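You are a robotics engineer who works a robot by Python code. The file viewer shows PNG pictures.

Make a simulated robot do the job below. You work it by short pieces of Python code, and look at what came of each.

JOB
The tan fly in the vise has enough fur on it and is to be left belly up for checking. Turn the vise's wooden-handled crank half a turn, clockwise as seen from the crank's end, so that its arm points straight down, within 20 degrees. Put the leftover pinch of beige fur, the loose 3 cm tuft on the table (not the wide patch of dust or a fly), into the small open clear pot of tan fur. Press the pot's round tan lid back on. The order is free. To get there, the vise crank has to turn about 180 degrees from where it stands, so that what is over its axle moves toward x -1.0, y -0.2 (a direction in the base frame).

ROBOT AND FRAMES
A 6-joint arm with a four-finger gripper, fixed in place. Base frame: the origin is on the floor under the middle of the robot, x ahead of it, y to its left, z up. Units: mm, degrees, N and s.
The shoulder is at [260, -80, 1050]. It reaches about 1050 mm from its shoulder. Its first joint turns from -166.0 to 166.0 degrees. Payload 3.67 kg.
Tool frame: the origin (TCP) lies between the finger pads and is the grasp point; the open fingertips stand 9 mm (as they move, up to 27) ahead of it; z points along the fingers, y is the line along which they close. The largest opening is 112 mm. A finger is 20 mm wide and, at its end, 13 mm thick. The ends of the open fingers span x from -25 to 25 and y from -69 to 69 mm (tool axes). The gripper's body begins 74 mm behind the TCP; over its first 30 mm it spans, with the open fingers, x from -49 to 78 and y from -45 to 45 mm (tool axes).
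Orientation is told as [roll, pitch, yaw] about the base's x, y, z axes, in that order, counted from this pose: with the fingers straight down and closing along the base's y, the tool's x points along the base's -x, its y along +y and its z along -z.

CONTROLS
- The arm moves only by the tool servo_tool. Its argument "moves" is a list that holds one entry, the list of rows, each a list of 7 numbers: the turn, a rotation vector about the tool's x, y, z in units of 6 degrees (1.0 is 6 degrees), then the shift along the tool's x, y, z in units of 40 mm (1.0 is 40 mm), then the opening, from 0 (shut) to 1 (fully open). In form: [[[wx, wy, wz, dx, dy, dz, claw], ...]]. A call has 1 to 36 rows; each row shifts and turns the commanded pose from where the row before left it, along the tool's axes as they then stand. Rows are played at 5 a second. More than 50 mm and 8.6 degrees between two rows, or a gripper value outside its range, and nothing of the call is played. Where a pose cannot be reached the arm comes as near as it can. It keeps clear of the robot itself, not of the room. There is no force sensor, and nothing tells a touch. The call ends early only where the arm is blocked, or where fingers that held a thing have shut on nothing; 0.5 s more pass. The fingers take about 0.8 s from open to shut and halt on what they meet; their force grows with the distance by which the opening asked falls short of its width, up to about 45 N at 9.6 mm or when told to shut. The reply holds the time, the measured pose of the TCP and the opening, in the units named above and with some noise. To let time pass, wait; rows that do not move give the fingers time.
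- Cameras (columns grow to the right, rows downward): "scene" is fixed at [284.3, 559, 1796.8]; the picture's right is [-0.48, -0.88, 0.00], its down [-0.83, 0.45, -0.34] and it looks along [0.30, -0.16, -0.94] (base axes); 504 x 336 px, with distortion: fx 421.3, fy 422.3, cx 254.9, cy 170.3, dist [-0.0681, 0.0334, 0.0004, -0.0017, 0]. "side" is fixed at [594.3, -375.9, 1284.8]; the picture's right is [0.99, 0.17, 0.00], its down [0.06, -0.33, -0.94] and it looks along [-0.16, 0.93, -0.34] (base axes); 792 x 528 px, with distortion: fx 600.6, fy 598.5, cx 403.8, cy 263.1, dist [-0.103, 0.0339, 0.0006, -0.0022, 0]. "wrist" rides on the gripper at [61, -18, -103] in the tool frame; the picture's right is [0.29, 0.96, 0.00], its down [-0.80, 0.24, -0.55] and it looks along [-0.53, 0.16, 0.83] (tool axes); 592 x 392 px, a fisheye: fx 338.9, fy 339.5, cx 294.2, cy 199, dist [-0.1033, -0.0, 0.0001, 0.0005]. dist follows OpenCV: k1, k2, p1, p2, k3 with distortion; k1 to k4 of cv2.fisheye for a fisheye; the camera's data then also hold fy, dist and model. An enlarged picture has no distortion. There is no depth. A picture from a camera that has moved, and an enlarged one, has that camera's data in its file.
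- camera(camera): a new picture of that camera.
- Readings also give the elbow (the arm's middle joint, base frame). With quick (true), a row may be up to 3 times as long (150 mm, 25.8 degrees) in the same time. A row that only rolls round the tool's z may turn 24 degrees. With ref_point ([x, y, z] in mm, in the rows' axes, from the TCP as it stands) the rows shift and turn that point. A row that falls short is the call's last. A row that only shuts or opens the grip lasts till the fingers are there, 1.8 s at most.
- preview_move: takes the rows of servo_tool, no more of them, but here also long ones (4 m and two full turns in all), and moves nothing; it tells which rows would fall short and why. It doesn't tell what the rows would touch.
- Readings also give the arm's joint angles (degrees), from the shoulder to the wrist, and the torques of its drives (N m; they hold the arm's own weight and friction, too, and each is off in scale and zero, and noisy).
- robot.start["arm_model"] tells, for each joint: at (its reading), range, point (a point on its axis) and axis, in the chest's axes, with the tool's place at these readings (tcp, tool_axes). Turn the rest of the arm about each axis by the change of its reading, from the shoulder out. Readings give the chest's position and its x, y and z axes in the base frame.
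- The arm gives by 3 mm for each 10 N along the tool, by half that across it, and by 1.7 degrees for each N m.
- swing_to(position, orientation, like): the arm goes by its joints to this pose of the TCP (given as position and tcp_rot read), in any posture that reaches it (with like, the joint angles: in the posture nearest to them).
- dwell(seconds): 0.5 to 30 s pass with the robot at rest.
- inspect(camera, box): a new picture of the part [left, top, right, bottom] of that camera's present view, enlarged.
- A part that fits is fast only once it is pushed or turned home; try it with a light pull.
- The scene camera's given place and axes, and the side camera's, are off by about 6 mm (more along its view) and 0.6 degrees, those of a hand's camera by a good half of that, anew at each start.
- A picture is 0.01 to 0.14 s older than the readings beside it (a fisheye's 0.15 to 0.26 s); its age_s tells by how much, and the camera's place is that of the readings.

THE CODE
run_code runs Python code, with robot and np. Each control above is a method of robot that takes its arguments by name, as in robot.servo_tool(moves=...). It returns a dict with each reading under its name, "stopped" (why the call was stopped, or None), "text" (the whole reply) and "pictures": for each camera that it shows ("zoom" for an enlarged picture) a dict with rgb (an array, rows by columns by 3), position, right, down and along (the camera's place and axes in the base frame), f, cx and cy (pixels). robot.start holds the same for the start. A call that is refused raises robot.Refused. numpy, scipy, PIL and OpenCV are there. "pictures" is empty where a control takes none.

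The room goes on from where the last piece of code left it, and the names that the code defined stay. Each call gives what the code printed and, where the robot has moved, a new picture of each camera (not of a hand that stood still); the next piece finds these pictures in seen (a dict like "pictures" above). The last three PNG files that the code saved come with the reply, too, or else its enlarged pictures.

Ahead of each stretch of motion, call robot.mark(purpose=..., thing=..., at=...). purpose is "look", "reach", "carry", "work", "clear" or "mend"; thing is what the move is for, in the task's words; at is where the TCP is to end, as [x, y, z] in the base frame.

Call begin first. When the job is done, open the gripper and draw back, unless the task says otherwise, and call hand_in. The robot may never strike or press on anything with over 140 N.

Request:
begin()

```text
The code runs in /workdir/runs/start0.
t: 0.0
position: [178.2, 514.5, 1156.1]
tcp_rot: [0.1, 0.2, 0.1]
grip_width: 112.2
joint angles: [-104.4, 25.4, 0.0, 74.0, 0.1, 80.5, 104.3]
joint torques: [-0.34, -27.94, 1.56, -13.4, -1.29, 0.21, 0.15]
elbow: [206.4, 129.2, 1415.3]
chest position: [259.5, 1.6, 1049.1]
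chest axes: [[1.0, 0.0004, -0.0009], [-0.0004, 1.0, -0.0011], [0.0009, 0.0011, 1.0]]
at 0 s; pictures: scene, wrist, side
```

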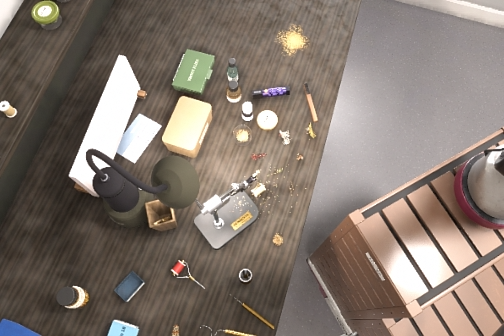

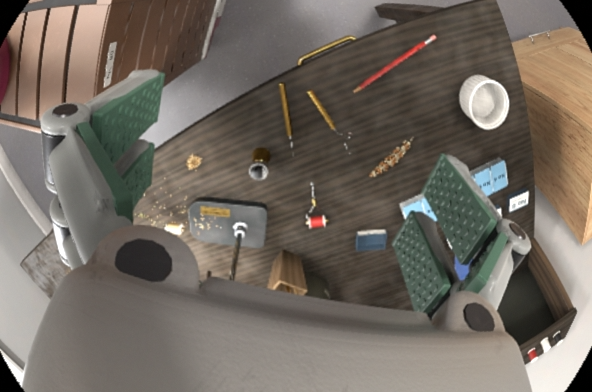

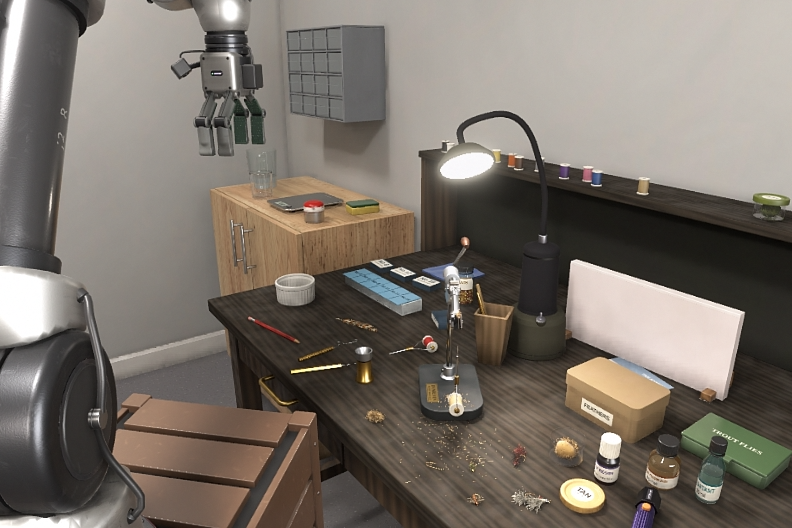

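```python
import json
print({k:(v if k!='pictures' else None) for k,v in robot.start.items()})
for k,p in robot.start['pictures'].items():
    print(k,{a:(b if a!='rgb' else b.shape) for a,b in p.items()})
from PIL import Image
def insp(cam,box,name):
    r=robot.inspect(camera=cam,box=box)
    p=r['pictures']['zoom']
    Image.fromarray(p['rgb']).save(name+'.png')
    return p
z1=insp('side',[390,220,530,430],'z1')
print({a:(b if a!='rgb' else b.shape) for a,b in z1.items()})
z2=insp('scene',[180,155,300,255],'z2')
z3=insp('side',[480,410,660,528],'z3')
```

```text
{'stopped': None, 'text': 't: 0.0\nposition: [178.2, 514.5, 1156.1]\ntcp_rot: [0.1, 0.2, 0.1]\ngrip_width: 112.2\njoint angles: [-104.4, 25.4, 0.0, 74.0, 0.1, 80.5, 104.3]\njoint torques: [-0.34, -27.94, 1.56, -13.4, -1.29, 0.21, 0.15]\nelbow: [206.4, 129.2, 1415.3]\nchest position: [259.5, 1.6, 1049.1]\nchest axes: [[1.0, 0.0004, -0.0009], [-0.0004, 1.0, -0.0011], [0.0009, 0.0011, 1.0]]', 't': 0.0, 'position': [178.2, 514.5, 1156.1], 'tcp_rot': [0.1, 0.2, 0.1], 'grip_width': 112.2, 'joint angles': [-104.4, 25.4, 0.0, 74.0, 0.1, 80.5, 104.3], 'joint torques': [-0.34, -27.94, 1.56, -13.4, -1.29, 0.21, 0.15], 'elbow': [206.4, 129.2, 1415.3], 'chest position': [259.5, 1.6, 1049.1], 'chest axes': [[1.0, 0.0004, -0.0009], [-0.0004, 1.0, -0.0011], [0.0009, 0.0011, 1.0]], 'pictures': None, 'arm_model': {'at': [-104.41, 25.41, 0.0, 73.99, 0.13, 80.48, 104.27], 'range': [[-164.0, 164.0], [-84.0, 118.0], [0.0, 0.0], [2.0, 147.0], [-164.0, 164.0], [-115.0, 115.0], [-172.0, 172.0]], 'point': [[-0.8, -81.0, -149.1], [-0.9, -81.2, 0.9], [-14.6, -28.5, 115.8], [-55.6, 129.6, 366.9], [-86.7, 250.9, 386.9], [-82.7, 512.4, 345.2], [-82.8, 512.6, 275.2]], 'axis': [[0.0009, 0.0011, -1.0], [-0.9685, -0.2489, -0.0012], [0.0, 0.0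, 0.0], [-0.9685, -0.2489, -0.0012], [-0.2454, 0.9557, -0.1625], [-0.9686, -0.2485, 0.0011], [-0.0018, 0.0025, -1.0]], 'slides': [False, False, False, False, False, False, False], 'tcp': [-83.1, 513.0, 108.7], 'tool_axes': [[-1.0, -0.002, 0.0018], [-0.002, 1.0, 0.0025], [-0.0018, 0.0025, -1.0]]}}
scene {'position': array([ 284.3,  559. , 1796.8]), 'right': array([-0.4758, -0.8795,  0.    ]), 'down': array([-0.8279,  0.4479, -0.3375]), 'along': array([ 0.2968, -0.1606, -0.9413]), 'f': 421.3, 'cx': 254.9, 'cy': 170.3, 'fy': 422.3, 'dist': array([-0.0681,  0.0334,  0.0004, -0.0017,  0.    ]), 'model': 'radial', 'age_s': 0.094, 'rgb': (336, 504, 3)}
wrist {'position': array([ 117.8,  497.4, 1257.5]), 'right': array([-0.2888,  0.9574,  0.0012]), 'down': array([0.7984, 0.24  , 0.5522]), 'along': array([ 0.5284,  0.1605, -0.8338]), 'f': 338.9, 'cx': 294.2, 'cy': 199.0, 'fy': 339.5, 'dist': array([-1.033e-01, -0.000e+00,  1.000e-04,  5.000e-04]), 'model': 'fisheye', 'age_s': 0.237, 'rgb': (392, 592, 3)}
side {'position': array([ 594.3, -375.9, 1284.8]), 'right': array([0.9859, 0.1672, 0.    ]), 'down': array([ 0.0565, -0.3331, -0.9412]), 'along': array([-0.1574,  0.9279, -0.3379]), 'f': 600.6, 'cx': 403.8, 'cy': 263.1, 'fy': 598.5, 'dist': array([-0.103 ,  0.0339,  0.0006, -0.0022,  0.    ]), 'model': 'radial', 'age_s': 0.051, 'rgb': (528, 792, 3)}
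{'position': array([ 594.3, -375.9, 1284.8]), 'right': array([0.9859, 0.1672, 0.    ]), 'down': array([ 0.0565, -0.3331, -0.9412]), 'along': array([-0.1574,  0.9279, -0.3379]), 'f': 1475.6, 'cx': 255.6, 'cy': 106.9, 'age_s': 0.051, 'rgb': (524, 792, 3)}
at 0 s; pictures: z1.png, z2.png, z3.png
```

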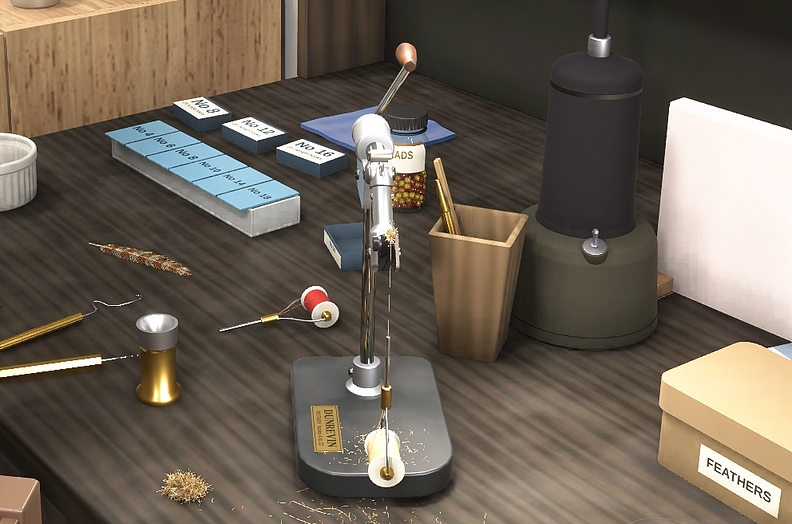

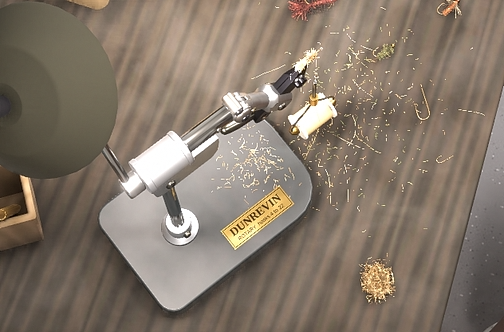

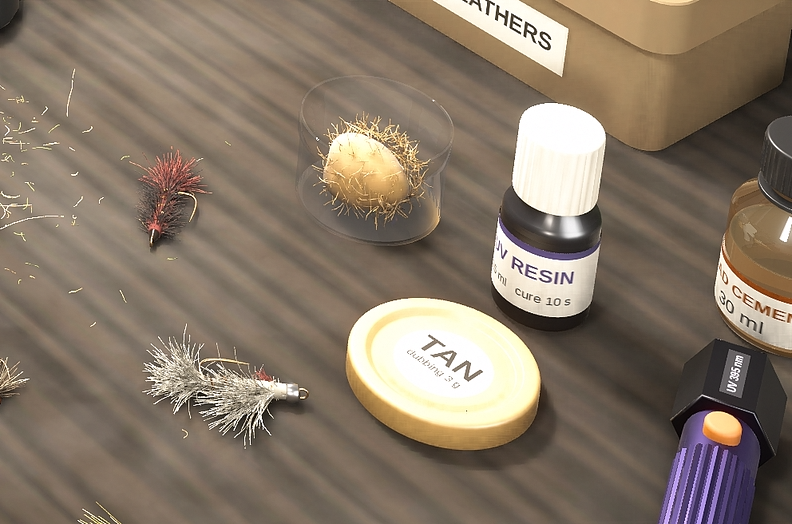

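```python
z4=insp('scene',[220,95,304,151],'z4')
z5=insp('side',[405,225,537,313],'z5')
z6=insp('wrist',[150,130,350,300],'z6')
for z in (z1,z2,z3,z4,z5,z6): print({a:(b if a!='rgb' else b.shape) for a,b in z.items()})
```

```text
{'position': array([ 594.3, -375.9, 1284.8]), 'right': array([0.9859, 0.1672, 0.    ]), 'down': array([ 0.0565, -0.3331, -0.9412]), 'along': array([-0.1574,  0.9279, -0.3379]), 'f': 1475.6, 'cx': 255.6, 'cy': 106.9, 'age_s': 0.051, 'rgb': (524, 792, 3)}
{'position': array([ 284.3,  559. , 1796.8]), 'right': array([-0.4758, -0.8795,  0.    ]), 'down': array([-0.8279,  0.4479, -0.3375]), 'along': array([ 0.2968, -0.1606, -0.9413]), 'f': 1397.1, 'cx': 301.3, 'cy': 50.5, 'age_s': 0.094, 'rgb': (332, 504, 3)}
{'position': array([ 594.3, -375.9, 1284.8]), 'right': array([0.9859, 0.1672, 0.    ]), 'down': array([ 0.0565, -0.3331, -0.9412]), 'along': array([-0.1574,  0.9279, -0.3379]), 'f': 2466.3, 'cx': -309.9, 'cy': -610.2, 'age_s': 0.051, 'rgb': (524, 792, 3)}
{'position': array([ 284.3,  559. , 1796.8]), 'right': array([-0.4758, -0.8795,  0.    ]), 'down': array([-0.8279,  0.4479, -0.3375]), 'along': array([ 0.2968, -0.1606, -0.9413]), 'f': 2490.3, 'cx': 209.3, 'cy': 445.4, 'age_s': 0.094, 'rgb': (332, 504, 3)}
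{'position': array([ 594.3, -375.9, 1284.8]), 'right': array([0.9859, 0.1672, 0.    ]), 'down': array([ 0.0565, -0.3331, -0.9412]), 'along': array([-0.1574,  0.9279, -0.3379]), 'f': 3537.3, 'cx': -2.7, 'cy': 226.8, 'age_s': 0.051, 'rgb': (524, 792, 3)}
{'position': array([ 117.8,  497.4, 1257.5]), 'right': array([-0.2888,  0.9574,  0.0012]), 'down': array([0.7984, 0.24  , 0.5522]), 'along': array([ 0.5284,  0.1605, -0.8338]), 'f': 897.7, 'cx': 435.8, 'cy': 244.9, 'age_s': 0.237, 'rgb': (592, 592, 3)}
at 0 s; pictures: z4.png, z5.png, z6.png
```

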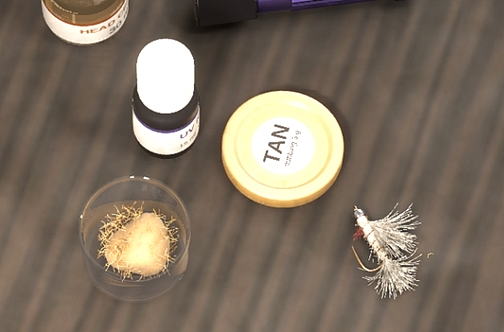

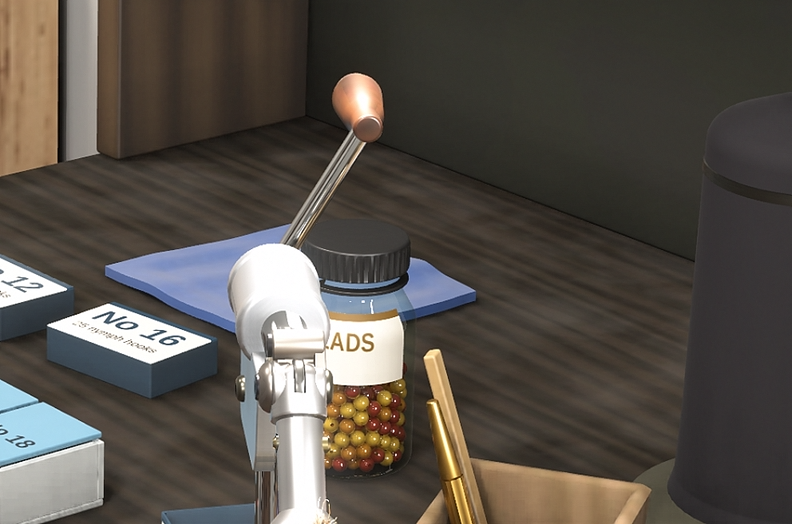

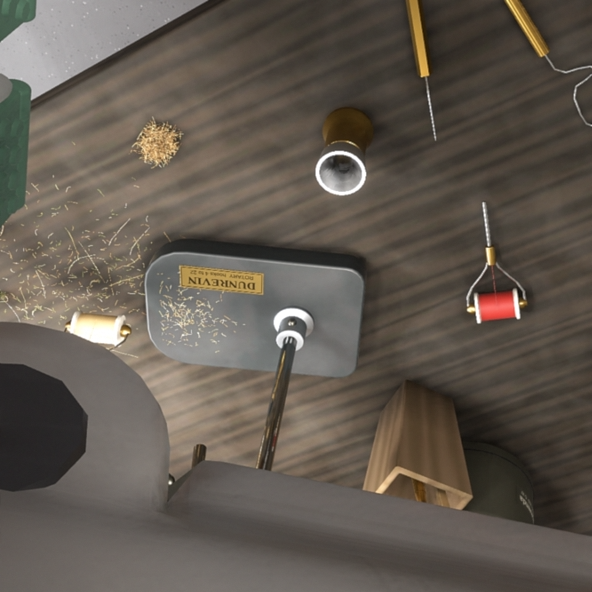

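```python
import cv2
np.set_printoptions(precision=2,suppress=True)
def ray(p,u,v):
    K=np.array([[p['f'],0,p['cx']],[0,p.get('fy',p['f']),p['cy']],[0,0,1.]])
    if p.get('model')=='fisheye':
        x,y=cv2.fisheye.undistortPoints(np.array([[[u,v]]],float),K,np.array(p['dist'],float))[0,0]
    elif p.get('model')=='radial':
        x,y=cv2.undistortPoints(np.array([[[u,v]]],float),K,np.array(p['dist'],float))[0,0]
    else:
        x,y=(u-p['cx'])/p['f'],(v-p['cy'])/p['f']
    d=x*p['right']+y*p['down']+p['along']
    return np.array(p['position'],float),d/np.linalg.norm(d)
def tri(*obs):
    A=np.zeros((3,3));b=np.zeros(3);rs=[ray(*o) for o in obs]
    for o,d in rs:
        M=np.eye(3)-np.outer(d,d);A+=M;b+=M@o
    X=np.linalg.solve(A,b)
    return X,np.array([np.linalg.norm(np.cross(X-o,d)) for o,d in rs])
def onz(p,u,v,z):
    o,d=ray(p,u,v);return o+d*(z-o[2])/d[2]
def proj(p,X):
    X=np.atleast_2d(X)-p['position']
    c=np.stack([X@p['right'],X@p['down'],X@p['along']],1)
    K=np.array([[p['f'],0,p['cx']],[0,p.get('fy',p['f']),p['cy']],[0,0,1.]])
    if p.get('model')=='fisheye':
        return cv2.fisheye.projectPoints(c[None],np.zeros(3),np.zeros(3),K,np.array(p['dist'],float))[0].reshape(-1,2)
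    return cv2.projectPoints(c,np.zeros(3),np.zeros(3),K,np.array(p.get('dist',np.zeros(5)),float))[0].reshape(-1,2)
print('tuft',tri((z1,186,487),(z2,377,280),(z6,158,143)))
print('stacker top',tri((z1,157,323),(z6,341,172),(robot.start['pictures']['scene'],245.5,276)))
print('lid top',tri((z3,444,361),(z4,283,146)))
print('pot top',tri((z3,377,125),(z4,134,229)))
print('resin top',tri((z3,562,126),(z4,165,66)))
print('post collar top',tri((z1,367,362),(z2,179,224),(z6,289,338)))
print('label',tri((z1,327,429),(z2,257,219),(z6,221,281)))
print('fly',tri((z1,390,237),(z2,310,57)))
print('bobbin end',tri((z1,387,474),(z2,334,101),(z6,68,328)))
print('red spool',tri((z1,318,305),(z6,497,305)))
```

```text
tuft (array([421.74, 409.09, 740.36]), array([5.52, 9.13, 5.62]))
stacker top (array([377.3 , 523.95, 793.2 ]), array([5.78, 5.66, 8.35]))
lid top (array([726.82, 277.1 , 741.39]), array([4.99, 4.99]))
pot top (array([712.19, 363.08, 764.91]), array([5.21, 5.21]))
resin top (array([761.67, 320.62, 801.39]), array([4.68, 4.68]))
post collar top (array([524.47, 522.16, 777.03]), array([4.72, 8.85, 6.96]))
label (array([504.59, 467.61, 756.34]), array([5.66, 9.12, 6.68]))
fly (array([546.16, 406.79, 926.26]), array([5.72, 5.72]))
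bobbin end (array([550.46, 377.24, 786.11]), array([5.12, 8.45, 5.77]))
red spool (array([471.6 , 649.34, 752.16]), array([2.47, 2.47]))
at 0 s; pictures: none, as the robot has not moved
```

```python
z7=insp('scene',[184,165,268,221],'z7')
z8=insp('side',[420,95,590,260],'z8')
z9=insp('side',[140,20,320,170],'z9')
```

```text
at 0 s; pictures: z7.png, z8.png, z9.png
```

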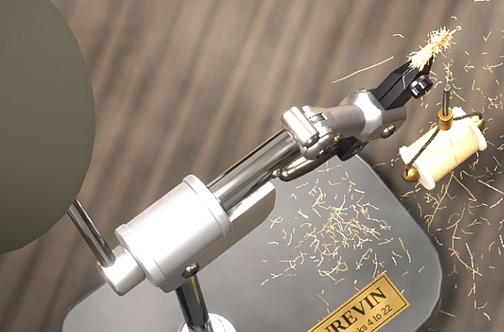

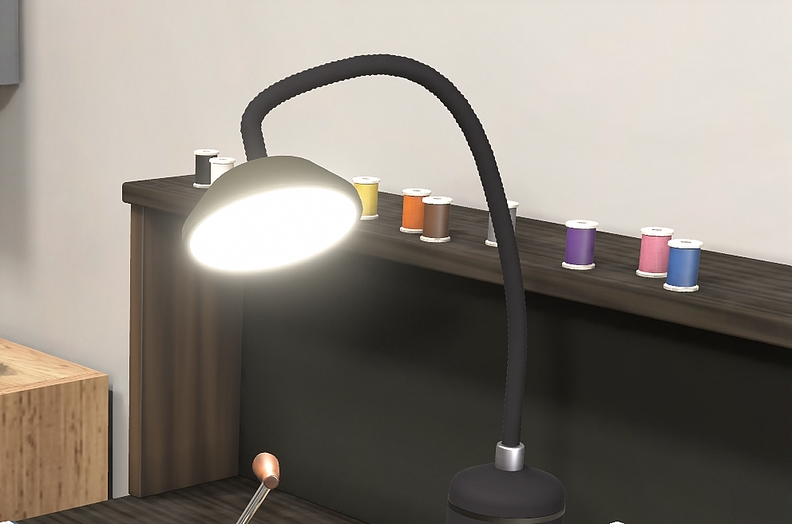

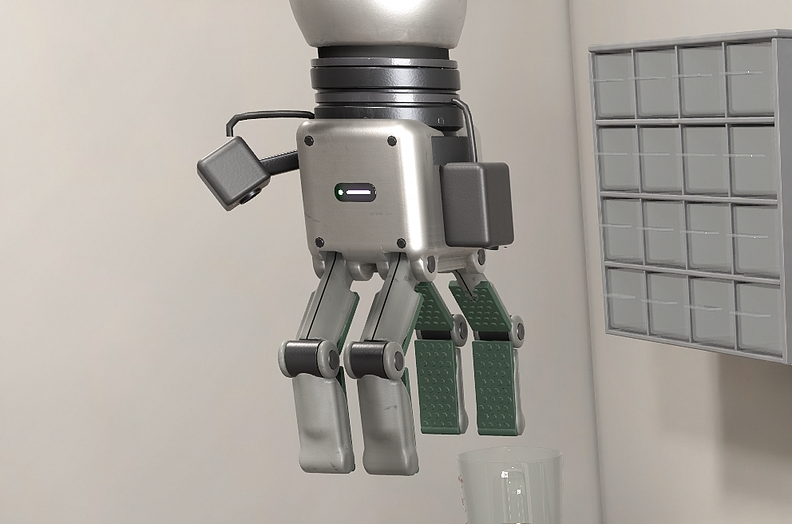

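```python
for i in range(3):
    r=robot.camera(camera='wrist'); print(r['text'], r['pictures']['wrist']['position'], r['pictures']['wrist']['along'].tolist())
from PIL import ImageDraw
def grid(p,name,scale=1,step=50,pts=None):
    im=Image.fromarray(p['rgb']).convert('RGB')
    w,h=im.size
    im=im.resize((int(w*scale),int(h*scale)),Image.LANCZOS)
    d=ImageDraw.Draw(im)
    if pts is not None:
        for u,v in pts:
            x,y=(u+.5)*scale-.5,(v+.5)*scale-.5
            d.ellipse([x-1.5,y-1.5,x+1.5,y+1.5],fill=(0,255,0))
    im.save(name+'.png')
a1=insp('side',[345,335,477,423],'a1')
a2=insp('scene',[205,205,295,290],'a2')
a3=insp('wrist',[180,140,285,250],'a3')
```

```text
taken [ 117.8  497.4 1257.5] [0.5284, 0.1605, -0.8338]
taken [ 117.8  497.4 1257.5] [0.5284, 0.1605, -0.8338]
taken [ 117.8  497.4 1257.5] [0.5284, 0.1605, -0.8338]
at 0 s; pictures: a1.png, a2.png, a3.png
```

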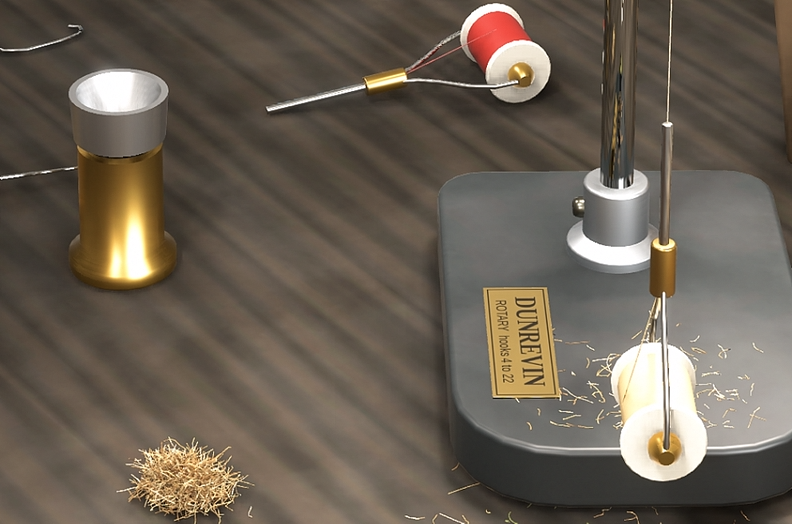

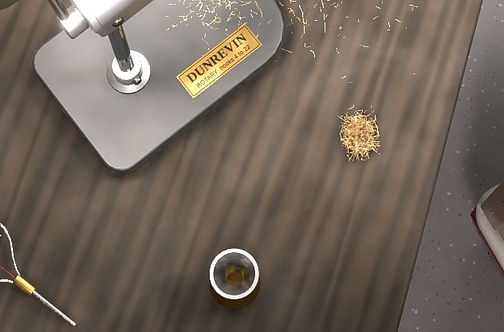

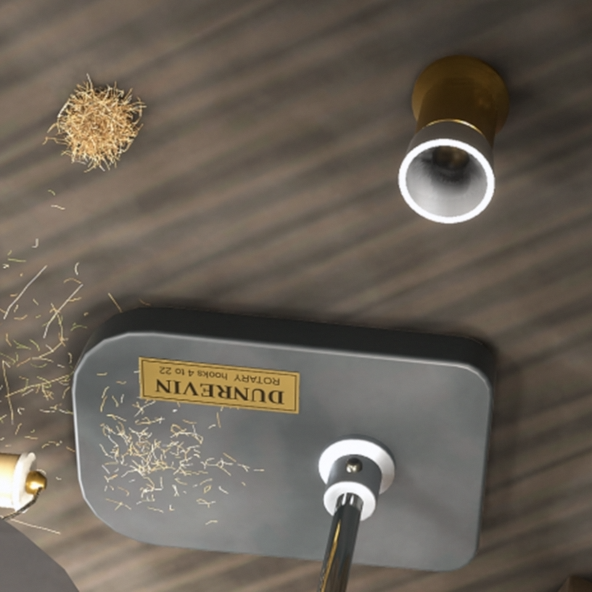

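```python
b1=insp('side',[235,255,445,395],'b1')
b2=insp('scene',[95,230,255,336],'b2')
b3=insp('wrist',[280,25,520,260],'b3')
```

```text
at 0 s; pictures: b1.png, b2.png, b3.png
```

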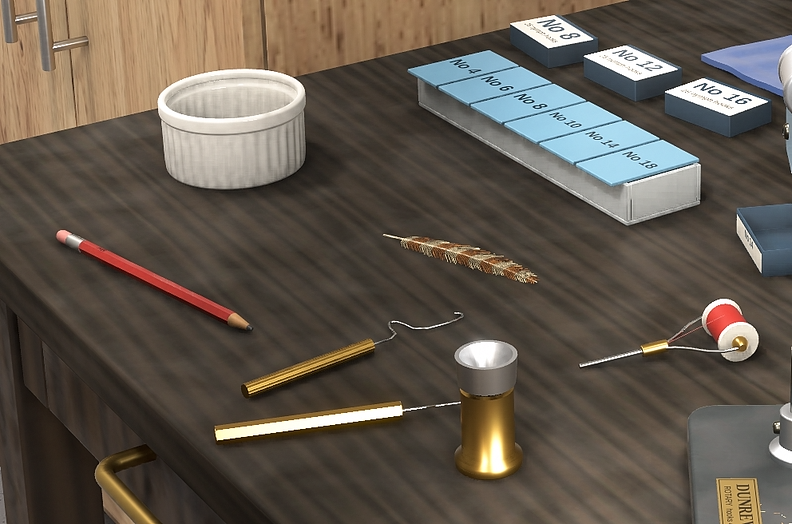

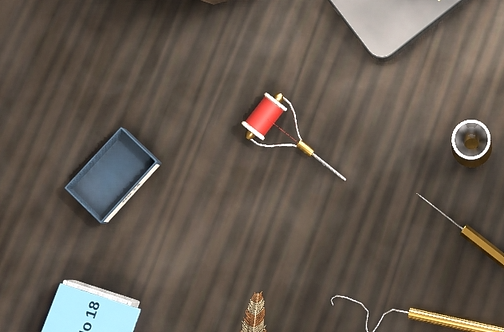

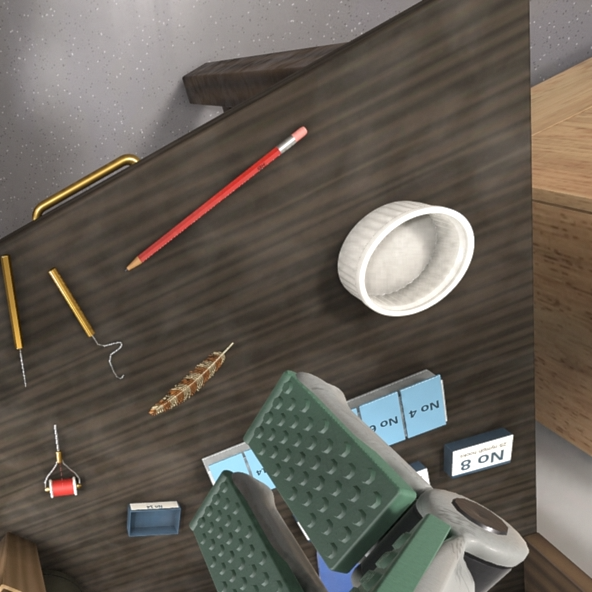

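```python
c1=insp('side',[550,335,792,500],'c1')
c2=insp('scene',[130,40,310,160],'c2')
c3=insp('scene',[65,135,215,240],'c3')
```

```text
at 0 s; pictures: c1.png, c2.png, c3.png
```

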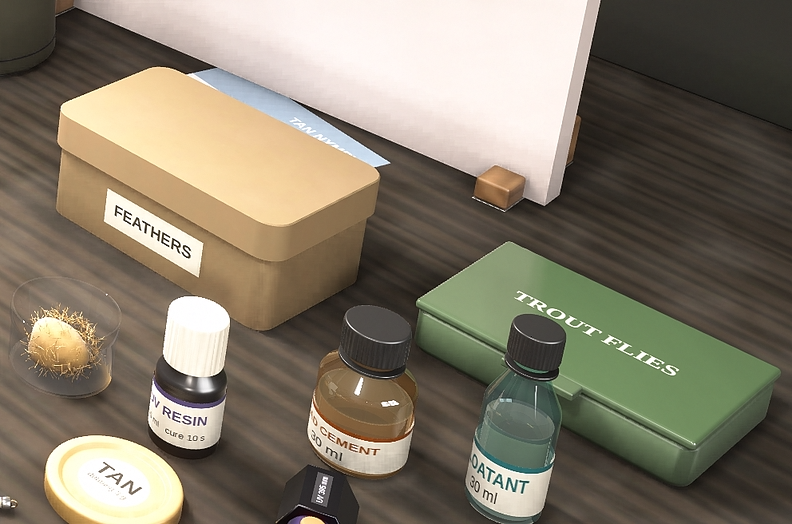

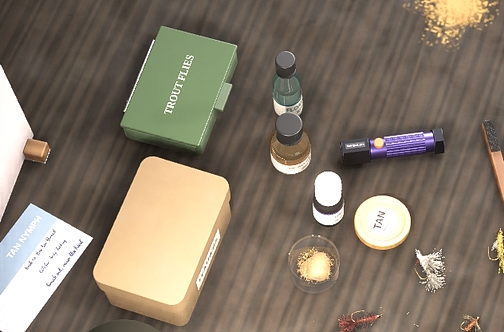

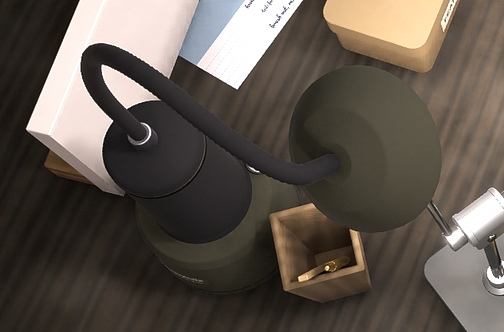

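```python
from scipy.spatial.transform import Rotation as Rot
from scipy.optimize import least_squares
R0=np.diag([-1.,1,-1])
def Rof(rpy): return Rot.from_euler('xyz',rpy,degrees=True).as_matrix()@R0
def rpyof(R): return Rot.from_matrix(R@R0.T).as_euler('xyz',degrees=True)
def kind(p):
    if np.allclose(p['position'],[284.3,559,1796.8],atol=.2): return 'scene'
    if np.allclose(p['position'],[594.3,-375.9,1284.8],atol=.2): return 'side'
    return 'wrist'
def key(p): return tuple(np.round(p['position'],1))
CORR={'scene':np.zeros(6),'side':np.zeros(6),'wrist':np.zeros(6)}
def cor(p,C=None):
    C=CORR if C is None else C
    c=C[kind(p)]+C.get(key(p),0)
    A=np.stack([p['right'],p['down'],p['along']],1)
    U,_,Vt=np.linalg.svd(A);A=U@Vt
    q=dict(p);q['position']=p['position']+A@c[:3]
    B=A@Rot.from_rotvec(np.radians(c[3:])).as_matrix()
    q['right'],q['down'],q['along']=B.T
    return q
OBS={}
def add(name,*obs,s=1.0):
    OBS.setdefault(name,[]).extend([(p,u,v,s) for p,u,v in obs])
add('stack',(a1,118.5,91),(a2,234.5,273),(a3,446.5,181))
add('lab1',(a1,483.5,288),(a2,190.5,101),(a3,299,373))
add('lab2',(a1,548,288),(a2,176.5,76),(a3,298.5,413.5))
add('lab3',(a1,560,397.5),(a2,247.5,22),(a3,140,397))
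add('lab4',(a1,492,398),(a2,262,45.5),(a3,139,356.5))
add('tuft',(a1,185,479),(a2,359,134),(a3,96,124),s=4)
add('tubetip',(a1,267,109),(a2,74,324),(z6,484.5,202))
add('tubecol',(a1,385,80),(a2,24,285),(z6,491,256))
add('needle',(b2,417,194),(z6,436,140))
add('bodk',(b2,463,229),(z6,424,76),(b1,402,409))
add('whip',(b2,409,313),(z6,545,54),(b1,373,345))
add('featip',(b1,383,235),(b3,233,343))
add('eraser',(b1,59,235),(b3,305,130),s=1.5)
add('ramek',(b1,231.5,95),(b3,416,261),s=2.5)
add('no18a',(b1,699,160),(b2,61,283),s=1.5)
add('no18b',(b1,611,185),(b2,141,310),(b3,207,464),s=1.5)
add('lid',(z3,444,361),(z4,283,146),s=1.5)
add('pot',(z3,377,125),(z4,134,229),s=2)
add('resin',(z3,562,126),(z4,165,66),s=2.5)
add('cement',(c1,378,323),(c2,289,124))
add('float',(c1,539,328),(c2,286,60))
add('card',(c1,391,162),(c2,30,203))
add('trout1',(c1,508,241),(c2,121,125))
add('trout2',(c1,781,370),(c2,161,26),s=1.5)
add('bobtop',(a1,668,124),(z7,448,86),s=1.5)
FIX=[]
P0=np.array([177.6,514.8,1156.2]);Rs=Rof([0.1,0.2,0.1])
for x,u,v in [(25,421,433),(5,459,433.5),(-5,477,434.5),(-25,516,435)]:
    FIX.append((z9,u,v,P0+Rs@np.array([x,56,9.]),5))
def bundle(verbose=True):
    global CORR,PTS
    names=list(OBS)
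    keys=sorted({key(o[0]) for n in names for o in OBS[n] if kind(o[0])=='wrist'})
    ck=['scene','side','wrist']+keys
    sig=np.concatenate([[4,4,7,.45,.45,.45]]*2+[[2,2,3.5,.25,.25,.25]]+[[.7,.7,.7,.08,.08,.08]]*len(keys))
    X0=np.concatenate([np.concatenate([CORR.get(k,np.zeros(6)) for k in ck])]+[tri(*[(cor(o[0]),o[1],o[2]) for o in OBS[n]])[0] for n in names])
    pics={};rows=[]
    def nrm(p,u,v):
        o,d=ray(p,u,v);A=np.stack([p['right'],p['down'],p['along']],1);c=np.linalg.solve(A,d);return c[:2]/c[2]
    for i,n in enumerate(names):
        for p,u,v,s in OBS[n]:
            pics[key(p)]=p;rows.append((key(p),i,None,nrm(p,u,v),p['f']/s,n))
    for p,u,v,X,s in FIX:
        pics[key(p)]=p;rows.append((key(p),None,X,nrm(p,u,v),p['f']/s,'fix'))
    nc=6*len(ck)
    def res(x):
        C={k:x[6*i:6*i+6] for i,k in enumerate(ck)};P=x[nc:].reshape(-1,3)
        Q={k:cor(p,C) for k,p in pics.items()};out=[]
        for k,i,X,m,w,n in rows:
            q=Q[k];d=(P[i] if X is None else X)-q['position'];z=d@q['along']
            out+= [(d@q['right']/z-m[0])*w,(d@q['down']/z-m[1])*w]
        return np.concatenate([out,x[:nc]/sig])
    s=least_squares(res,X0,loss='soft_l1',f_scale=2,x_scale='jac')
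    CORR={k:s.x[6*i:6*i+6] for i,k in enumerate(ck)}
    PTS=dict(zip(names,s.x[nc:].reshape(-1,3)))
    cov=np.sqrt(np.diag(np.linalg.inv(s.jac.T@s.jac)))
    r=res(s.x)[:2*len(rows)].reshape(-1,2)
    if verbose:
        for i,k in enumerate(ck): print(k,CORR[k],cov[6*i:6*i+6])
        for i,n in enumerate(names): print(n,PTS[n],cov[nc+3*i:nc+3*i+3],np.array([np.linalg.norm(r[j]) for j,q in enumerate(rows) if q[5]==n]))
        print('fix',r[len(rows)-len(FIX):].ravel())
bundle()
def T(*obs): return tri(*[(cor(p),u,v) for p,u,v in obs])
print('shade',T((z8,272,228),(c3,366,149)))
print('neck',T((z8,254,157),(c3,334,163)))
print('fly',T((z1,390,237),(z2,310,57)))
print('cam pin',T((z5,298,343),(z7,300,126)))
print('barrel front',T((z5,284,320),(z7,209,203)))
print('barrel rear',T((z5,273,283),(z7,137,258)))
```

```text
scene [ 1.56  0.94  0.07  0.07  0.63 -0.02] [3.45 3.17 4.08 0.21 0.24 0.18]
side [-0.13 -0.27  0.33  0.45  0.24  0.28] [3.   3.3  5.67 0.2  0.17 0.25]
wrist [ 0.33  1.69 -4.13 -0.12  0.11 -0.12] [1.92 1.81 2.09 0.21 0.22 0.17]
(np.float64(117.8), np.float64(497.4), np.float64(1257.5)) [ 0.04  0.19 -0.14 -0.01  0.01 -0.01] [0.7  0.7  0.7  0.08 0.08 0.08]
stack [376.33 519.75 804.43] [2.16 2.72 2.84] [0.48 0.7  0.69]
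lab1 [488.18 490.22 766.62] [2.53 2.94 3.28] [0.21 3.16 1.32]
lab2 [506.22 492.93 766.64] [2.58 2.96 3.32] [0.02 0.62 0.34]
lab3 [515.56 437.06 766.78] [2.62 2.94 3.31] [0.31 2.03 0.94]
lab4 [497.65 434.52 766.57] [2.56 2.9  3.26] [0.34 0.65 0.37]
tuft [419.19 405.8  751.8 ] [2.55 2.99 3.39] [0.13 0.39 0.33]
tubetip [401.5  618.98 748.81] [2.38 3.18 3.39] [0.38 1.13 0.43]
tubecol [437.45 635.61 753.72] [2.45 3.26 3.44] [0.31 0.14 0.85]
needle [364.96 574.29 752.11] [2.46 3.01 4.12] [0.11 0.09]
bodk [325.16 554.73 752.29] [2.25 2.92 3.19] [0.68 0.77 0.41]
whip [291.64 619.99 750.97] [2.24 3.11 3.26] [1.05 0.26 0.67]
featip [258.94 759.39 748.31] [2.35 4.05 3.65] [0.21 0.38]
eraser [ 76.61 722.48 752.12] [2.72 4.1  3.73] [0.47 0.63]
ramek [137.83 849.84 793.36] [2.84 5.72 4.3 ] [0.7  1.02]
no18a [433.3  835.2  775.26] [2.64 4.27 3.91] [0.24 0.3 ]
no18b [387.64 790.41 774.8 ] [2.47 3.98 3.69] [0.55 0.35 1.12]
lid [720.83 267.79 754.03] [3.57 3.39 3.89] [0.08 0.13]
pot [706.98 353.26 776.8 ] [3.46 3.27 3.76] [0.17 0.23]
resin [756.   310.91 812.26] [3.67 3.39 3.72] [0.21 0.31]
cement [830.92 313.61 813.59] [4.06 3.48 3.86] [0.04 0.1 ]
float [884.   288.38 835.5 ] [4.35 3.58 3.9 ] [0.11 0.27]
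card [911.2  570.7  746.32] [4.72 3.91 4.75] [0.07 0.12]
trout1 [933.58 454.16 772.8 ] [4.76 3.74 4.52] [0.06 0.13]
trout2 [1022.19  367.03  771.87] [5.39 4.05 4.85] [0.13 0.3 ]
bobtop [545.12 393.08 874.72] [2.49 2.76 2.73] [0.03 0.04]
fix [ 0.01 -0.31 -0.04 -0.23  0.16 -0.34 -0.02 -0.26]
shade (array([ 539.01,  563.59, 1119.63]), array([0.69, 0.69]))
neck (array([ 527.69,  580.88, 1152.38]), array([0.79, 0.79]))
fly (array([544.01, 398.91, 935.37]), array([0.01, 0.01]))
cam pin (array([532.77, 461.38, 960.75]), array([0.35, 0.35]))
barrel front (array([525.81, 501.57, 951.44]), array([0.52, 0.52]))
barrel rear (array([520.24, 532.56, 950.32]), array([0.43, 0.43]))
at 0 s; pictures: none, as the robot has not moved
```

```python
ang=np.radians(9.7)
AX=np.array([-np.sin(ang),np.cos(ang),0]);EX=np.array([np.cos(ang),np.sin(ang),0]);EZ=np.array([0,0,1.])
def onplane(p,u,v,X,n):
    o,d=ray(cor(p),u,v);return o+d*((X-o)@n)/(d@n)
hub=onz(cor(z7),118,273,950.5);print(hub)
def loc(X): d=X-hub;return np.array([d@EX,d@AX,d[2]])
for u,v in [(73,206),(105,256)]: print('arm scene',loc(onplane(z7,u,v,hub,AX)))
for u,v in [(291,243),(355,140)]: print('arm',loc(onplane(z5,u,v,hub,AX)))
cap=onplane(z5,368,129,hub-4*AX,AX);print(cap,loc(cap),np.hypot(*loc(cap)[[0,2]]),np.degrees(np.arctan2(loc(cap)[0],loc(cap)[2])))
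print(loc(onz(cor(z5),357,97,cap[2])), 50/3537*np.linalg.norm(cap-z5['position']))
d1=insp('side',[435,230,495,290],'d1')
print('pencil cup',T((z1,430,233),(c3,364,270)),T((z1,511,245),(c3,347,199)),T((z1,529,215),(c3,270,215)))
print('tool in cup',T((z1,437,159),(c3,299,279)))
```

```text
[518.08 540.69 950.5 ]
arm scene [21.46  0.   25.76]
arm scene [ 7.66 -0.    0.24]
arm [ 6.6  -0.    8.54]
arm [23.32 -0.   38.2 ]
[544.68 541.18 993.11] [26.29 -4.   42.61] 50.06730212379497 31.680560839499403
[26.33 25.29 42.61] 13.622136007130408
pencil cup (array([558.37, 606.61, 846.44]), array([0.98, 0.98])) (array([614.97, 595.1 , 845.78]), array([2.16, 2.16])) (array([629.31, 650.26, 846.57]), array([0.88, 0.88]))
tool in cup (array([560.91, 646.81, 888.67]), array([0.03, 0.03]))
at 0 s; pictures: d1.png
```

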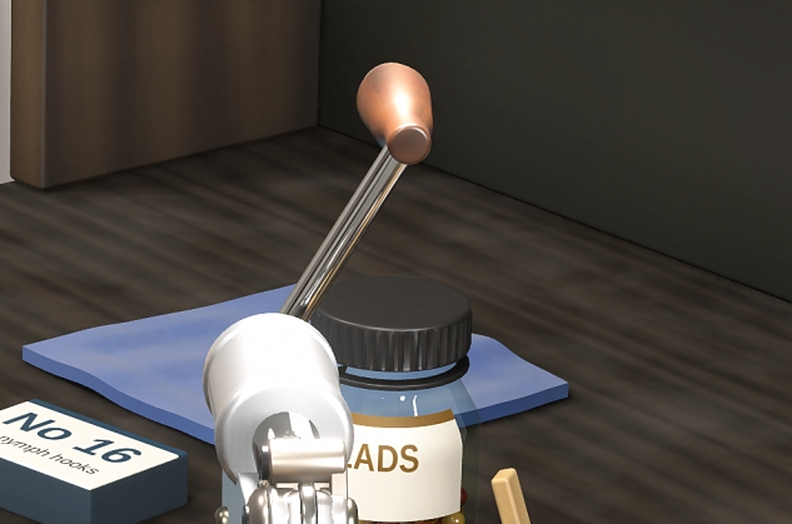

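```python
from scipy.spatial.transform import Slerp
AM=robot.start['arm_model'];CH=np.array([260,0,1050.])
def fk(q,allp=False):
    R=np.eye(3);t=np.zeros(3);pts=[]
    for i in range(7):
        a=np.array(AM['axis'][i]);p=np.array(AM['point'][i]);pts.append(R@p+t+CH)
        if not a.any(): continue
        Ri=Rot.from_rotvec(a/np.linalg.norm(a)*np.radians(q[i]-AM['at'][i])).as_matrix()
        t=R@(p-Ri@p)+t;R=R@Ri
    P=R@np.array(AM['tcp'])+t+CH;Rt=R@np.array(AM['tool_axes']).T
    return (P,Rt,np.array(pts)) if allp else (P,Rt)
def ik(P,R,q0):
    idx=[0,1,3,4,5,6]
    def f(x):
        q=np.zeros(7);q[idx]=x;p,r=fk(q)
        return np.concatenate([p-P,300*Rot.from_matrix(r@R.T).as_rotvec(),1e-3*(x-np.array(q0)[idx])])
    s=least_squares(f,np.array(q0,float)[idx]);q=np.zeros(7);q[idx]=s.x
    return q,np.linalg.norm(s.fun[:6])
CP=np.array([177.9,514.5,1156.0]);CR=Rof([0.13,0.14,0.1])
def mkrows(poses,P=None,R=None):
    P=CP if P is None else P;R=CR if R is None else R;rows=[]
    for p,r,g in poses:
        w=np.degrees(Rot.from_matrix(R.T@r).as_rotvec())/6;d=R.T@(p-P)/40
        rows.append([*map(float,w),*map(float,d),float(np.clip(g/112,0,1))]);P,R=p,r
    return rows
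def ease(n):
    t=np.arange(1,n+1)/n;return 0.35*t+0.65*t*t*(3-2*t)
def line(P1,R1,g0,g1,n,P=None,R=None):
    P=CP if P is None else P;R=CR if R is None else R
    sl=Slerp([0,1],Rot.from_matrix([R,R1]))
    return [(P+(P1-P)*s,sl(min(s,1)).as_matrix(),g0+(g1-g0)*s) for s in ease(n)]
LOG=[]
def go(poses):
    global CP,CR,LAST
    r=robot.servo_tool(moves=[mkrows(poses)]);LAST=r
    CP,CR=poses[-1][0].copy(),poses[-1][1].copy()
    print(r['text']);print('stopped',r['stopped'],'cmd',CP,rpyof(CR),'err',np.array(r['position'])-CP,np.degrees(Rot.from_matrix(Rof(r['tcp_rot'])@CR.T).as_rotvec()))
    LOG.append((CP.copy(),CR.copy(),r));return r
def Rcr(phi):
    f=np.radians(phi);z=np.sin(f)*EX-np.cos(f)*EZ;x=AX;return np.stack([x,np.cross(z,x),z],1)
def handle(th,Rr=50,a=37): t=np.radians(th);return hub+a*AX+Rr*(np.cos(t)*EZ-np.sin(t)*EX)
Rg=Rcr(65);Ppre=handle(-31)-Rg[:,2]*110
path=line(Ppre,Rg,112,50,17)
q=AM['at']
for p,r,g in path:
    q,e=ik(p,r,q);print(p,q,round(e,2))
for th in np.linspace(-31,165,8):
    r=Rcr(65+(th+31)/196*23);p=handle(th)-8*r[:,2];q,e=ik(p,r,q);print(th,p,q,round(e,2),fk(q,True)[2][5])
print(np.abs(np.array(mkrows(path))).max(0), np.linalg.norm(np.array(mkrows(path))[:,:3],axis=1).max()*6)
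print(robot.preview_move(moves=[mkrows(path)])['text'])
```

```text
[ 184.97  515.86 1152.86] [-104.19   24.93    0.     75.93   -1.43   77.95  106.3 ] 0.0
[ 195.14  517.82 1148.33] [-104.1    23.99    0.     78.62   -3.84   74.76  109.62] 0.0
[ 208.01  520.29 1142.6 ] [-104.     22.96    0.     81.91   -7.1    70.89  114.18] 0.0
[ 223.16  523.2  1135.86] [-103.87   21.96    0.     85.63  -11.3    66.61  120.1 ] 0.0
[ 240.18  526.48 1128.29] [-103.7    21.15    0.     89.62  -16.53   62.23  127.5 ] 0.0
[ 258.64  530.03 1120.08] [-103.43   20.65    0.     93.68  -22.86   58.13  136.45] 0.0
[ 278.14  533.78 1111.4 ] [-102.98   20.57    0.     97.6   -30.25   54.69  146.87] 0.0
[ 298.27  537.65 1102.45] [-102.32   20.98    0.    101.13  -38.45   52.31  158.43] 0.0
[ 318.6   541.56 1093.4 ] [-101.44   21.93    0.    104.03  -46.89   51.28  170.5 ] 0.0
[ 338.72  545.43 1084.45] [-100.39   23.4     0.    106.08  -54.85   51.65  182.26] 0.0
[ 358.22  549.18 1075.77] [-99.28  25.32   0.   107.24 -61.68  53.21 193.  ] 0.0
[ 376.69  552.73 1067.55] [-98.18  27.55   0.   107.56 -67.08  55.61 202.32] 0.0
[ 393.7   556.   1059.98] [-97.16  29.92   0.   107.21 -71.05  58.42 210.08] 0.0
[ 408.85  558.91 1053.24] [-96.24  32.27   0.   106.38 -73.8   61.28 216.33] 0.0
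[ 421.72  561.39 1047.52] [-95.45  34.42   0.   105.31 -75.61  63.89 221.18] 0.0
[ 431.9   563.35 1042.99] [-94.81  36.21   0.   104.23 -76.72  66.05 224.74] 0.0
[ 438.97  564.7  1039.85] [-94.36  37.49   0.   103.35 -77.35  67.57 227.08] 0.0
-31.0 [530.09 580.28 996.74] [-85.02  42.87   0.   100.8  -85.67  61.5  229.23] 0.0 [ 318.82  544.13 1096.7 ]
-3.0 [ 507.1   576.35 1003.39] [-87.46  42.62   0.   102.4  -86.74  65.38 231.88] 0.0 [ 290.54  539.3  1090.9 ]
25.0 [483.54 572.32 998.34] [-89.94  43.58   0.   103.81 -87.81  69.29 235.34] 0.0 [ 262.38  534.49 1073.12]
53.0 [464.88 569.13 982.68] [-91.91  45.86   0.   104.65 -89.07  72.99 239.27] 0.0 [ 239.86  530.64 1044.48]
81.0 [455.45 567.52 959.97] [-92.91  49.2    0.   104.69 -90.76  76.33 243.22] 0.0 [ 227.32  528.49 1008.58]
109.0 [457.45 567.86 935.41] [-92.69  53.1    0.   103.88 -93.05  79.32 246.67] 0.0 [226.95 528.43 970.68]
137.0 [470.39 570.08 914.67] [-91.3   56.89   0.   102.37 -95.97  82.02 249.22] 0.0 [238.26 530.36 936.48]
165.0 [491.21 573.64 902.48] [-89.05  59.99   0.   100.49 -99.37  84.51 250.67] 0.0 [258.24 533.78 910.76]
[0.69 0.59 0.92 0.38 0.19 0.48 0.99] 7.770794273766919
would fall short: row 10, 11, 12, 13, 14, 15, 16, 17 (row 10: joint 6 at its end (1 is at the shoulder); short by 17.0 mm and 6.0 degrees; another posture of the arm reaches the last pose)
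at 0 s; pictures: scene, wrist, side
```

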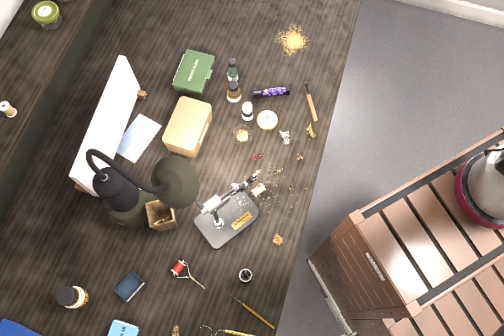

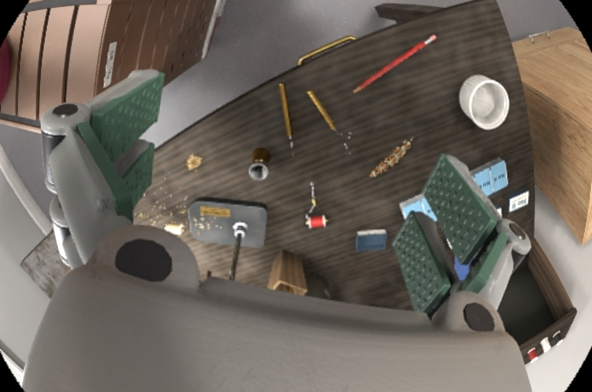

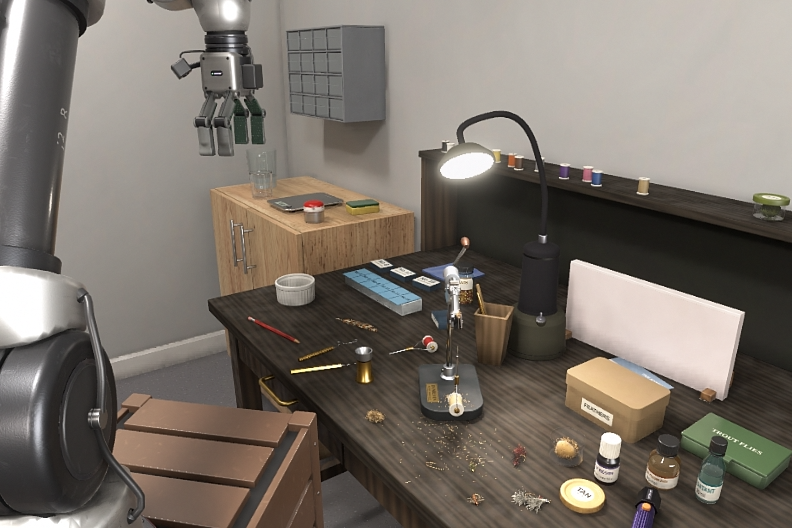

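```python
def Rcr(phi):
    f=np.radians(phi);z=np.sin(f)*EX-np.cos(f)*EZ;x=-AX;return np.stack([x,np.cross(z,x),z],1)
Rg=Rcr(65);Ppre=handle(-31)-Rg[:,2]*105
path=line(Ppre,Rg,112,50,19)
pv=robot.preview_move(moves=[mkrows(path)])['text'];print(pv, np.linalg.norm(np.array(mkrows(path))[:,:3],axis=1).max()*6)
if 'would fall short' not in pv:
    robot.mark(purpose='reach',thing="the vise crank's wooden handle",at=[float(v) for v in handle(-31)-8*Rg[:,2]])
    r=go(path)
    w1=robot.camera(camera='wrist')['pictures']['wrist']
```

```text
every row is in reach 7.9556580372910854
t: 4.3
position: [443.7, 565.7, 1037.9]
tcp_rot: [-65.0, 0.0, 99.9]
grip_width: 49.8
joint angles: [-94.1, 37.1, 0.0, 103.9, -77.8, 67.3, 47.4]
joint torques: [0.34, -31.12, 0.88, -11.4, -1.4, 1.2, 0.12]
elbow: [241.0, 207.8, 1363.4]
joints allow a turn about the tool's z of: [120.0, -220.0]
chest position: [259.7, 1.7, 1049.1]
chest axes: [[1.0, 0.0, -0.001], [0.0, 1.0, -0.0013], [0.001, 0.0013, 1.0]]
stopped None cmd [ 443.43  565.47 1037.73] [-65.    0.   99.7] err [0.27 0.23 0.17] [ 0.  -0.   0.2]
at 4 s; pictures: scene, wrist, side
```

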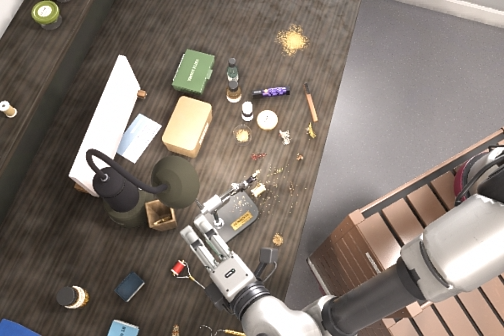

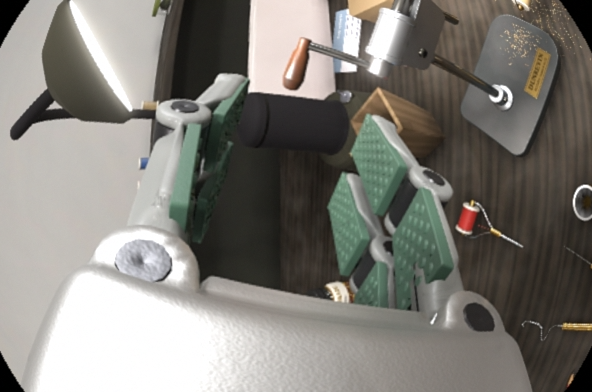

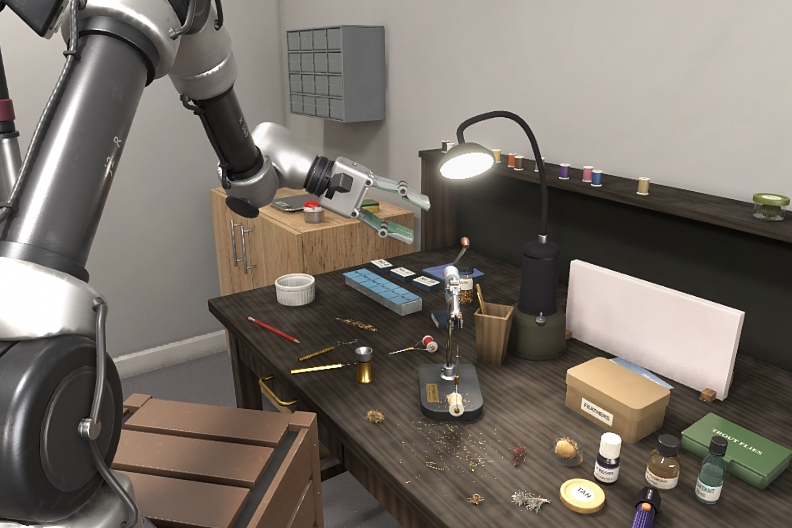

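```python
e1=insp('wrist',[275,0,445,110],'e1')
e2=insp('wrist',[440,10,592,260],'e2')
e3=insp('side',[345,160,477,248],'e3')
```

```text
at 4 s; pictures: e1.png, e2.png, e3.png
```

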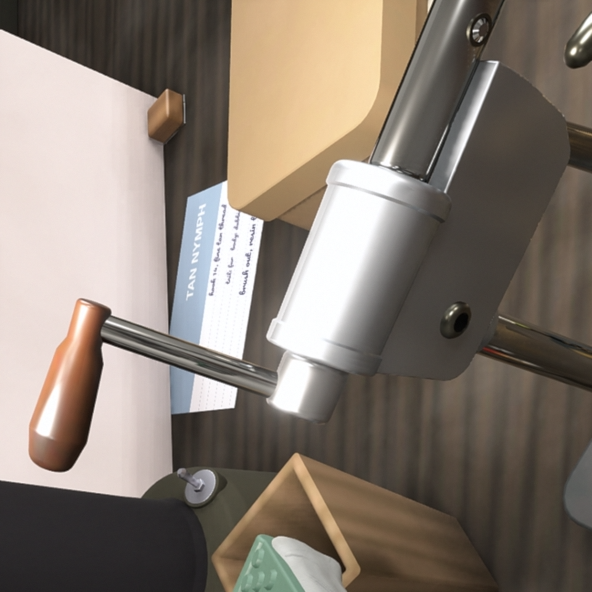

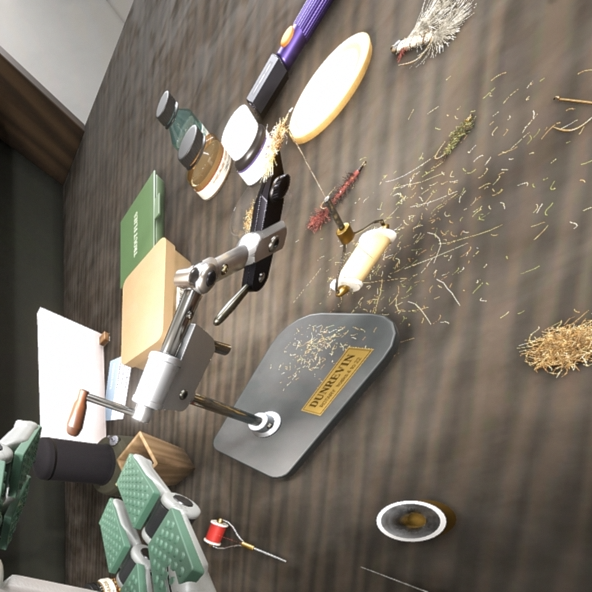

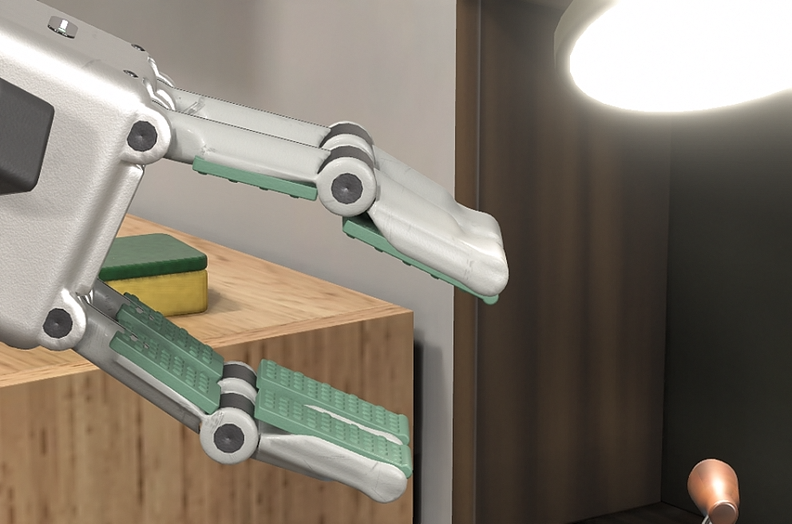

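```python
e4=insp('scene',[165,195,255,265],'e4')
e5=insp('wrist',[480,35,565,120],'e5')
e6=insp('wrist',[490,220,592,350],'e6')
```

```text
at 4 s; pictures: e4.png, e5.png, e6.png
```

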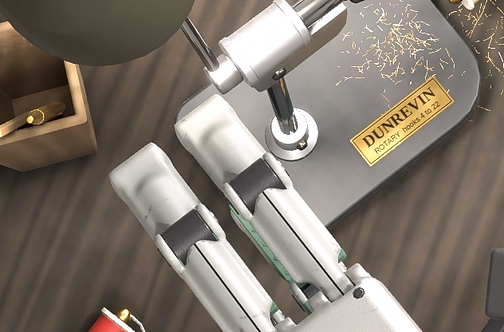

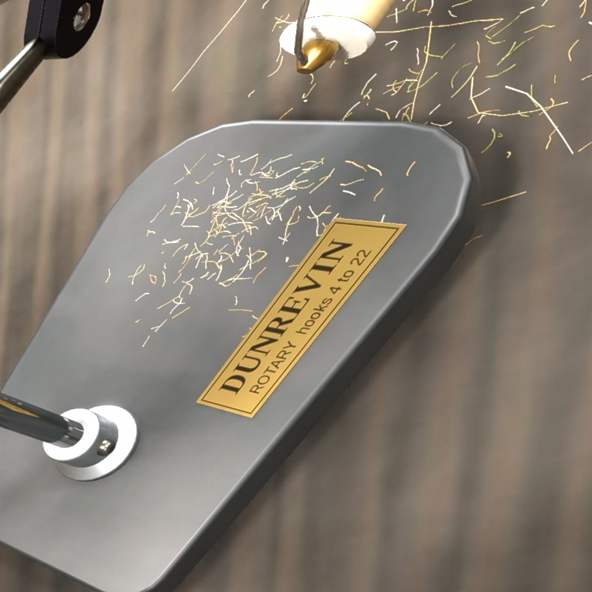

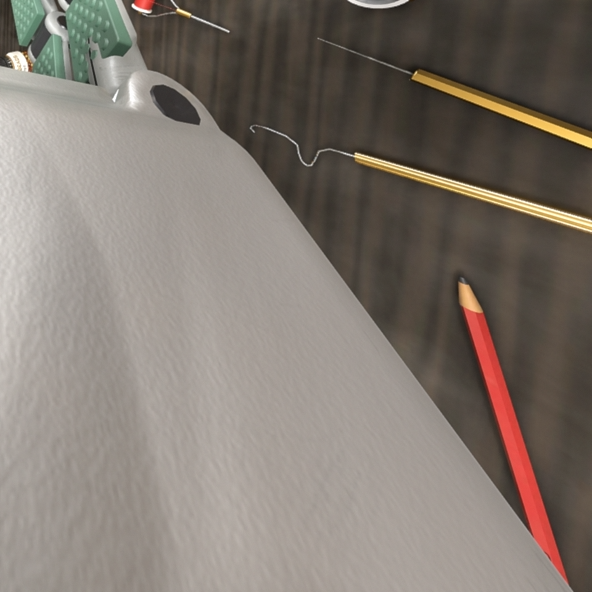

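```python
f1=insp('wrist',[100,65,260,290],'f1')
f2=insp('wrist',[320,105,505,340],'f2')
f3=insp('wrist',[430,0,530,20],'f3')
```

```text
at 4 s; pictures: f1.png, f2.png, f3.png
```

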